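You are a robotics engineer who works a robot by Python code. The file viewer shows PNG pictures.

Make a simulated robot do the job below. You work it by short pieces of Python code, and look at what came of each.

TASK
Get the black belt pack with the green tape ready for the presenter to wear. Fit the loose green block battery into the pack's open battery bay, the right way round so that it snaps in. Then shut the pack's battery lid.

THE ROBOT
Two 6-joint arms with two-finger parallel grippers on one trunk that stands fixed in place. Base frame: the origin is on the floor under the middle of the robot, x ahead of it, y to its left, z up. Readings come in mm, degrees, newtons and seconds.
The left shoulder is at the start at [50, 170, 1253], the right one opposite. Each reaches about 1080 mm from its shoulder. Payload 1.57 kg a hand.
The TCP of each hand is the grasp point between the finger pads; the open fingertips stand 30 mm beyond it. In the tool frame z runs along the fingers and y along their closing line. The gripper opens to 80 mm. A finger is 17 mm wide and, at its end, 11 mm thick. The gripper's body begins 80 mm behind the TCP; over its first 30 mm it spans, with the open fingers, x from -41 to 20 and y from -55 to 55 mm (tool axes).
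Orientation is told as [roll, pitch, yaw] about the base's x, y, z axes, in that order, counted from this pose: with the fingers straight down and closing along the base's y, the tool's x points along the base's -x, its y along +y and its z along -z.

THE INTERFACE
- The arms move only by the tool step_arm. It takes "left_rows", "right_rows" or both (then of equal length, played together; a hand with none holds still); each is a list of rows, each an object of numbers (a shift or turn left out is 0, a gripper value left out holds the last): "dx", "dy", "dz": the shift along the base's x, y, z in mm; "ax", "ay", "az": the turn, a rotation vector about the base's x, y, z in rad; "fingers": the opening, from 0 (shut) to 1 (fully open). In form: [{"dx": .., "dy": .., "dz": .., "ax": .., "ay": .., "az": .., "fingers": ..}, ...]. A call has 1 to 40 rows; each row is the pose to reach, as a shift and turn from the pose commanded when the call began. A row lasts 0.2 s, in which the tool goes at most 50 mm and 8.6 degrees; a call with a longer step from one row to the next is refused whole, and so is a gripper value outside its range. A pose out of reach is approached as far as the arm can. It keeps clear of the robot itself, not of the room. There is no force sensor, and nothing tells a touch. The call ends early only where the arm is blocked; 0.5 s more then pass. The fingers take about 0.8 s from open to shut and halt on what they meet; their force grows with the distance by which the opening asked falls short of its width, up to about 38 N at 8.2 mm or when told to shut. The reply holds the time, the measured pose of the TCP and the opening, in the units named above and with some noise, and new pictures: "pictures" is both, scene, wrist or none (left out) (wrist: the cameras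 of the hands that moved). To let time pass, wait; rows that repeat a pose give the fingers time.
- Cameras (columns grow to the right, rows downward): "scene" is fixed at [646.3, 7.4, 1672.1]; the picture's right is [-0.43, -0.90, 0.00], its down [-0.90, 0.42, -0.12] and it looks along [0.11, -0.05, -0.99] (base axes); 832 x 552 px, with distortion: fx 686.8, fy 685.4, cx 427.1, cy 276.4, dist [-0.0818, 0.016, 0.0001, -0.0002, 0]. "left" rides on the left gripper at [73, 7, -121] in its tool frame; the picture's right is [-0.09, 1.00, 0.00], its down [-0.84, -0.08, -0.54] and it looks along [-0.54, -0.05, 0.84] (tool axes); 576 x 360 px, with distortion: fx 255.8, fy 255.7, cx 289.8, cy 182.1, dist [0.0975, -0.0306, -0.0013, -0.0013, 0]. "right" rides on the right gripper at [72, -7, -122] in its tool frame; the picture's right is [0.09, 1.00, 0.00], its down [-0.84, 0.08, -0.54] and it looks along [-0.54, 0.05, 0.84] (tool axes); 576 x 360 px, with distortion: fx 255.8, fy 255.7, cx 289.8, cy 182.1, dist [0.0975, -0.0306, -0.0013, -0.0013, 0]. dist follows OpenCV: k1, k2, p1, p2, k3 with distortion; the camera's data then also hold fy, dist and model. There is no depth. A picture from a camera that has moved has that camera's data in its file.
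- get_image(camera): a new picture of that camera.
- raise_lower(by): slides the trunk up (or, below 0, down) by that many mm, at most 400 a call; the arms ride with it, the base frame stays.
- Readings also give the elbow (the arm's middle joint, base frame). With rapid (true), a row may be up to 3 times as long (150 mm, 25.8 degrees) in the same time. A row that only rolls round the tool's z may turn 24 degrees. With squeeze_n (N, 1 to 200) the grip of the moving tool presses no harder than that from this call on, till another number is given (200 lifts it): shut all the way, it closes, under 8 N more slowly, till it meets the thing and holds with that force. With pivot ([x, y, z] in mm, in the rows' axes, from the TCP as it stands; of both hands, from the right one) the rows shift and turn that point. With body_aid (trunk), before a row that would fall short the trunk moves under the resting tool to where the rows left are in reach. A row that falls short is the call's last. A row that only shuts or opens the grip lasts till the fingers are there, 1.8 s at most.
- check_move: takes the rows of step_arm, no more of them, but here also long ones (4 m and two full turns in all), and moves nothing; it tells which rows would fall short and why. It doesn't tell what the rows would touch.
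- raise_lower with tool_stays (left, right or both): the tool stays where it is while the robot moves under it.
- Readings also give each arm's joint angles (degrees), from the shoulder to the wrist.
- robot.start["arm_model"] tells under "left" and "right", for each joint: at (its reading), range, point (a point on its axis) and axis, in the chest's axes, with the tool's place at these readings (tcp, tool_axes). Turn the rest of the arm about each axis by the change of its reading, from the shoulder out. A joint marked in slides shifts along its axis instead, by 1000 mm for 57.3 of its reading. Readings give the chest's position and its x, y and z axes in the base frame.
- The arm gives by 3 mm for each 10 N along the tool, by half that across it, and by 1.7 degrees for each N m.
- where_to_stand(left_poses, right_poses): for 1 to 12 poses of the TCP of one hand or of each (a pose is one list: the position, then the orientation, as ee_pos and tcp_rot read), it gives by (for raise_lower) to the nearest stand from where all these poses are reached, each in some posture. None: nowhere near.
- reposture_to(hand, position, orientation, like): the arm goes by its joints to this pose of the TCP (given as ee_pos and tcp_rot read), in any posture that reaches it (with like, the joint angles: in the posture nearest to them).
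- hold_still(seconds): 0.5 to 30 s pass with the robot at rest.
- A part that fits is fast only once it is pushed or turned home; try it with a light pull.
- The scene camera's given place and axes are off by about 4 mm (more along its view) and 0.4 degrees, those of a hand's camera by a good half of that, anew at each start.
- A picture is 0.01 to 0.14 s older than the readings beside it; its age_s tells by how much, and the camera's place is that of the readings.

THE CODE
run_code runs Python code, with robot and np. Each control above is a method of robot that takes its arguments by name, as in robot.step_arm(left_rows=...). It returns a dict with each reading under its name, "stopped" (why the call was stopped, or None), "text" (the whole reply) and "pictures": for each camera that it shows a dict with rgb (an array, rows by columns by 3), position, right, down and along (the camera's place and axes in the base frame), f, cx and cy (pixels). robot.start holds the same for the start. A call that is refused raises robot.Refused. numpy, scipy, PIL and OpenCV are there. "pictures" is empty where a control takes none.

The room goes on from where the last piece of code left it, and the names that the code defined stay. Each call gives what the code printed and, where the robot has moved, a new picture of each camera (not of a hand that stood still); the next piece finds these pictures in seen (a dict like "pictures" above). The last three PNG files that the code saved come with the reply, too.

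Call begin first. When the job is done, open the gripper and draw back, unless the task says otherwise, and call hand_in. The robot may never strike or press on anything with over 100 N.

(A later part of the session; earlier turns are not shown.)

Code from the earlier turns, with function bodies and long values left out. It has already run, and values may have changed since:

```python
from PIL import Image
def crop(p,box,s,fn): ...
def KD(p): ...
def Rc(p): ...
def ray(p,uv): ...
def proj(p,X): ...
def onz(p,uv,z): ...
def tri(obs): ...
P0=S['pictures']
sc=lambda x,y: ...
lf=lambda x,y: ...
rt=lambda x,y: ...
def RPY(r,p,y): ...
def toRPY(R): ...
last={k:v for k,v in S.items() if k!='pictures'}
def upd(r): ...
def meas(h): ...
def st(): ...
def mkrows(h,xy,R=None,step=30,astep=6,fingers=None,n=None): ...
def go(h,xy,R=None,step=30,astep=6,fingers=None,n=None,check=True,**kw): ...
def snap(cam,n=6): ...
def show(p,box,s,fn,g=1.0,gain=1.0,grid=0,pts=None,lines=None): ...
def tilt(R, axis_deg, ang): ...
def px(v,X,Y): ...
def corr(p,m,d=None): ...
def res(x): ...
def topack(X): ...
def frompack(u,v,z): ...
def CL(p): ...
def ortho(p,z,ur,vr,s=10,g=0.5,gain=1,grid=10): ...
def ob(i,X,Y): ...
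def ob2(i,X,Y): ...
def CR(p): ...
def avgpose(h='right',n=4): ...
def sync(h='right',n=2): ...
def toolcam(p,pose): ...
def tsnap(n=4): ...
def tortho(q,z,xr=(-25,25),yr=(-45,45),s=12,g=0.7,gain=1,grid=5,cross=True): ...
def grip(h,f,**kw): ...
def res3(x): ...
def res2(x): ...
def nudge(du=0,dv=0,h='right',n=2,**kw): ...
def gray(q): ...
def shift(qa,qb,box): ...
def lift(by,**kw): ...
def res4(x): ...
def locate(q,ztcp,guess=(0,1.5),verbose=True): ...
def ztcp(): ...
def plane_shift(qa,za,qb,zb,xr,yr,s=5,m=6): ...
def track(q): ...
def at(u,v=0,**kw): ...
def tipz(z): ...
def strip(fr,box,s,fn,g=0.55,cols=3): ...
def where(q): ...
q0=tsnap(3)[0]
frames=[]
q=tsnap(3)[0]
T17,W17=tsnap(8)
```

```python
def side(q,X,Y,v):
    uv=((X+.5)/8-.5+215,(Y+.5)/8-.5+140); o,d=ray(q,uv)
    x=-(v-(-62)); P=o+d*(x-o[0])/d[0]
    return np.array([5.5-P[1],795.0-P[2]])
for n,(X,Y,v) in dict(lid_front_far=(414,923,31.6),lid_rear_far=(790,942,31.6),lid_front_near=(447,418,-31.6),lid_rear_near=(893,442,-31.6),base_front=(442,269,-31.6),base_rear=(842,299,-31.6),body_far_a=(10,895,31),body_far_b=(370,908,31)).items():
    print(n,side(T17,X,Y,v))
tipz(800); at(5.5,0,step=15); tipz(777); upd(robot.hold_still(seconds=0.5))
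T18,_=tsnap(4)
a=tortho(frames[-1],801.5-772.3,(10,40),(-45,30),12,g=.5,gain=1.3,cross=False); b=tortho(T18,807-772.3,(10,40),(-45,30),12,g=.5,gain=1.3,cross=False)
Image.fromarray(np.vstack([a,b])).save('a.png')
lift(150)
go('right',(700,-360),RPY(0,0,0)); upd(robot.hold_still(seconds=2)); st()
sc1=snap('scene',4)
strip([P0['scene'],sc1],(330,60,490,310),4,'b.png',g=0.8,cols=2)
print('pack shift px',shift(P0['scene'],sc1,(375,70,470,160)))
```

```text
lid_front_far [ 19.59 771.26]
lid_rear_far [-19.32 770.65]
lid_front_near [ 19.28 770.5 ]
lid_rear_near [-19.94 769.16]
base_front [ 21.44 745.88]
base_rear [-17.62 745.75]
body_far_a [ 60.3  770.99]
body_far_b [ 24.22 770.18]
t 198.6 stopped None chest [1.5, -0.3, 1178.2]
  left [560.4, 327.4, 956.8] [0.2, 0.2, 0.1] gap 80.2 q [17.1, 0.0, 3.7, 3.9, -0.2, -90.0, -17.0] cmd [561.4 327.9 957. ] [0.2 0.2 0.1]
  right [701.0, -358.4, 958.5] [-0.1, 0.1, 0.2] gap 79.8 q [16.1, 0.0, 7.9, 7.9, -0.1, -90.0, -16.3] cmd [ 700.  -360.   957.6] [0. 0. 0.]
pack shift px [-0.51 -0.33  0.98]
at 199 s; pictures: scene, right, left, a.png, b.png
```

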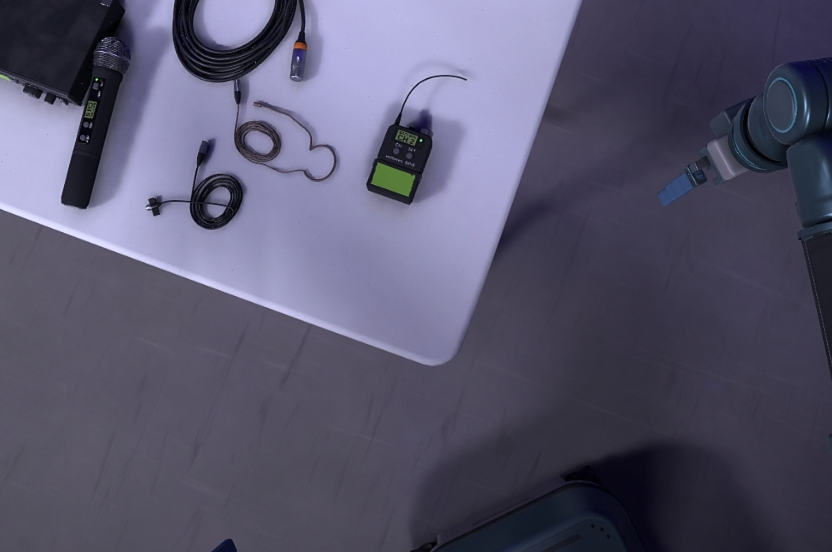

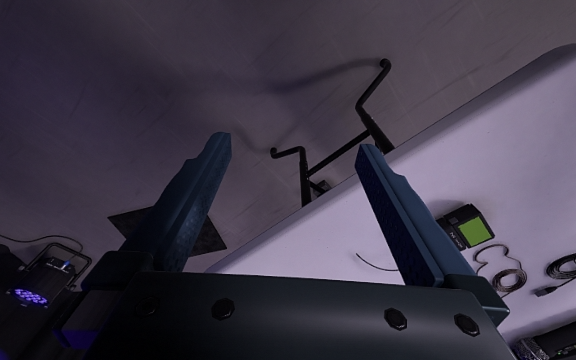

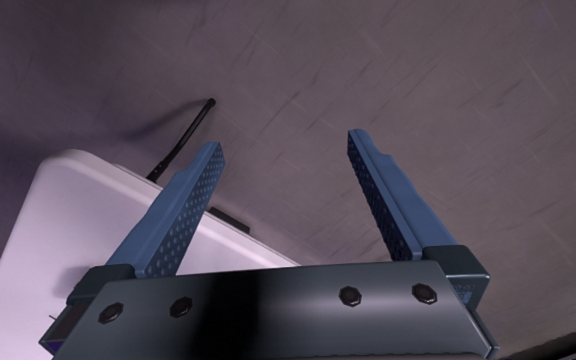

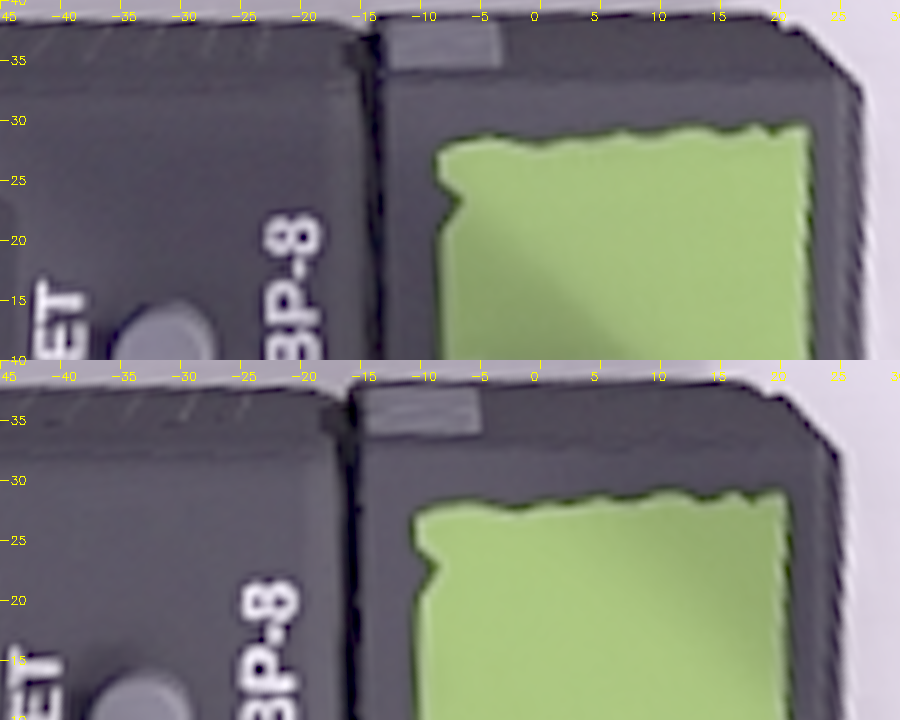

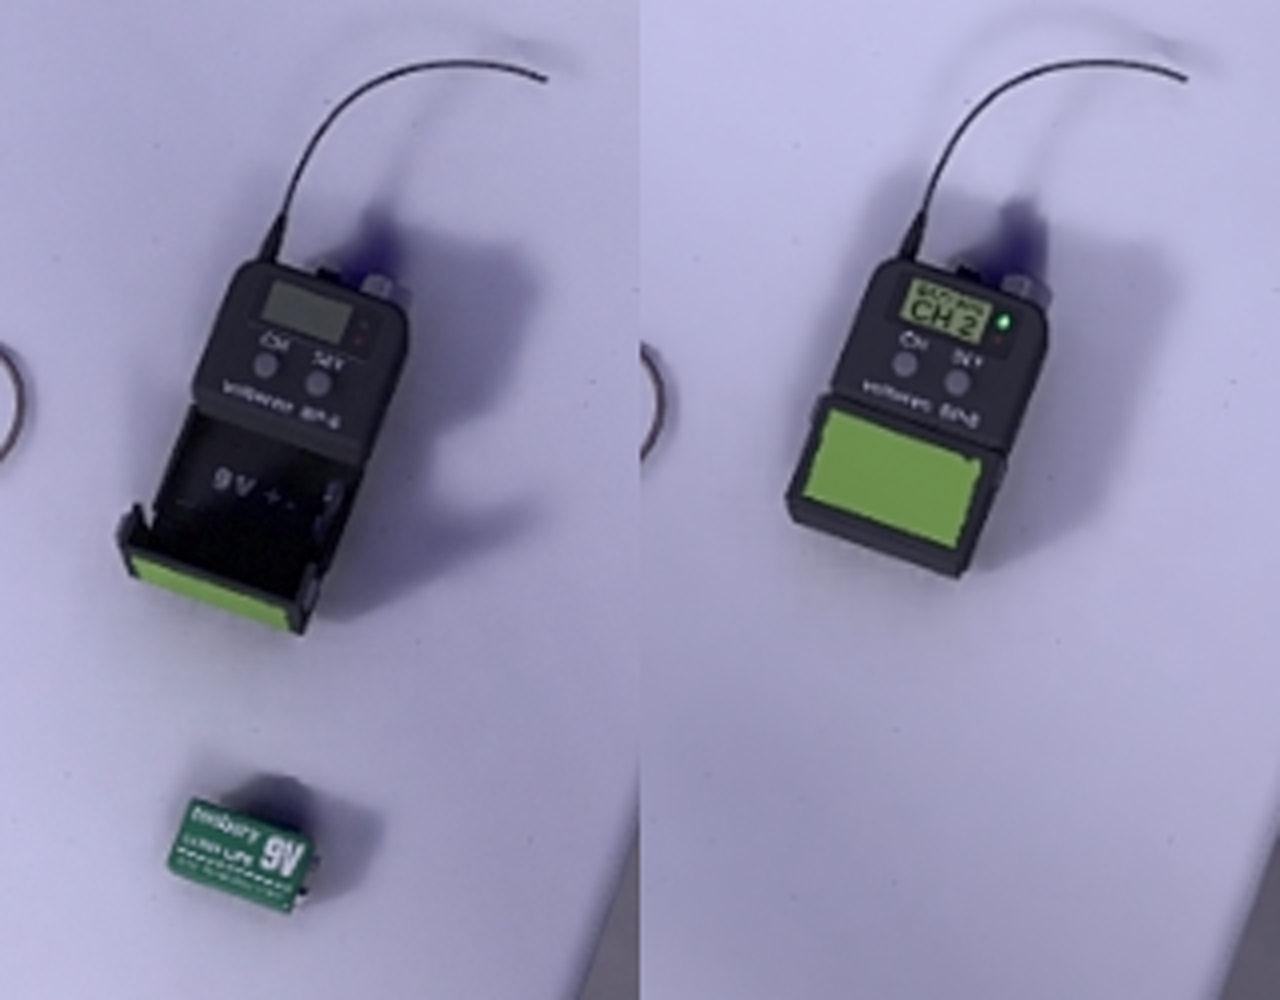

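Request:
hand_in()

```text
Handed in.
```

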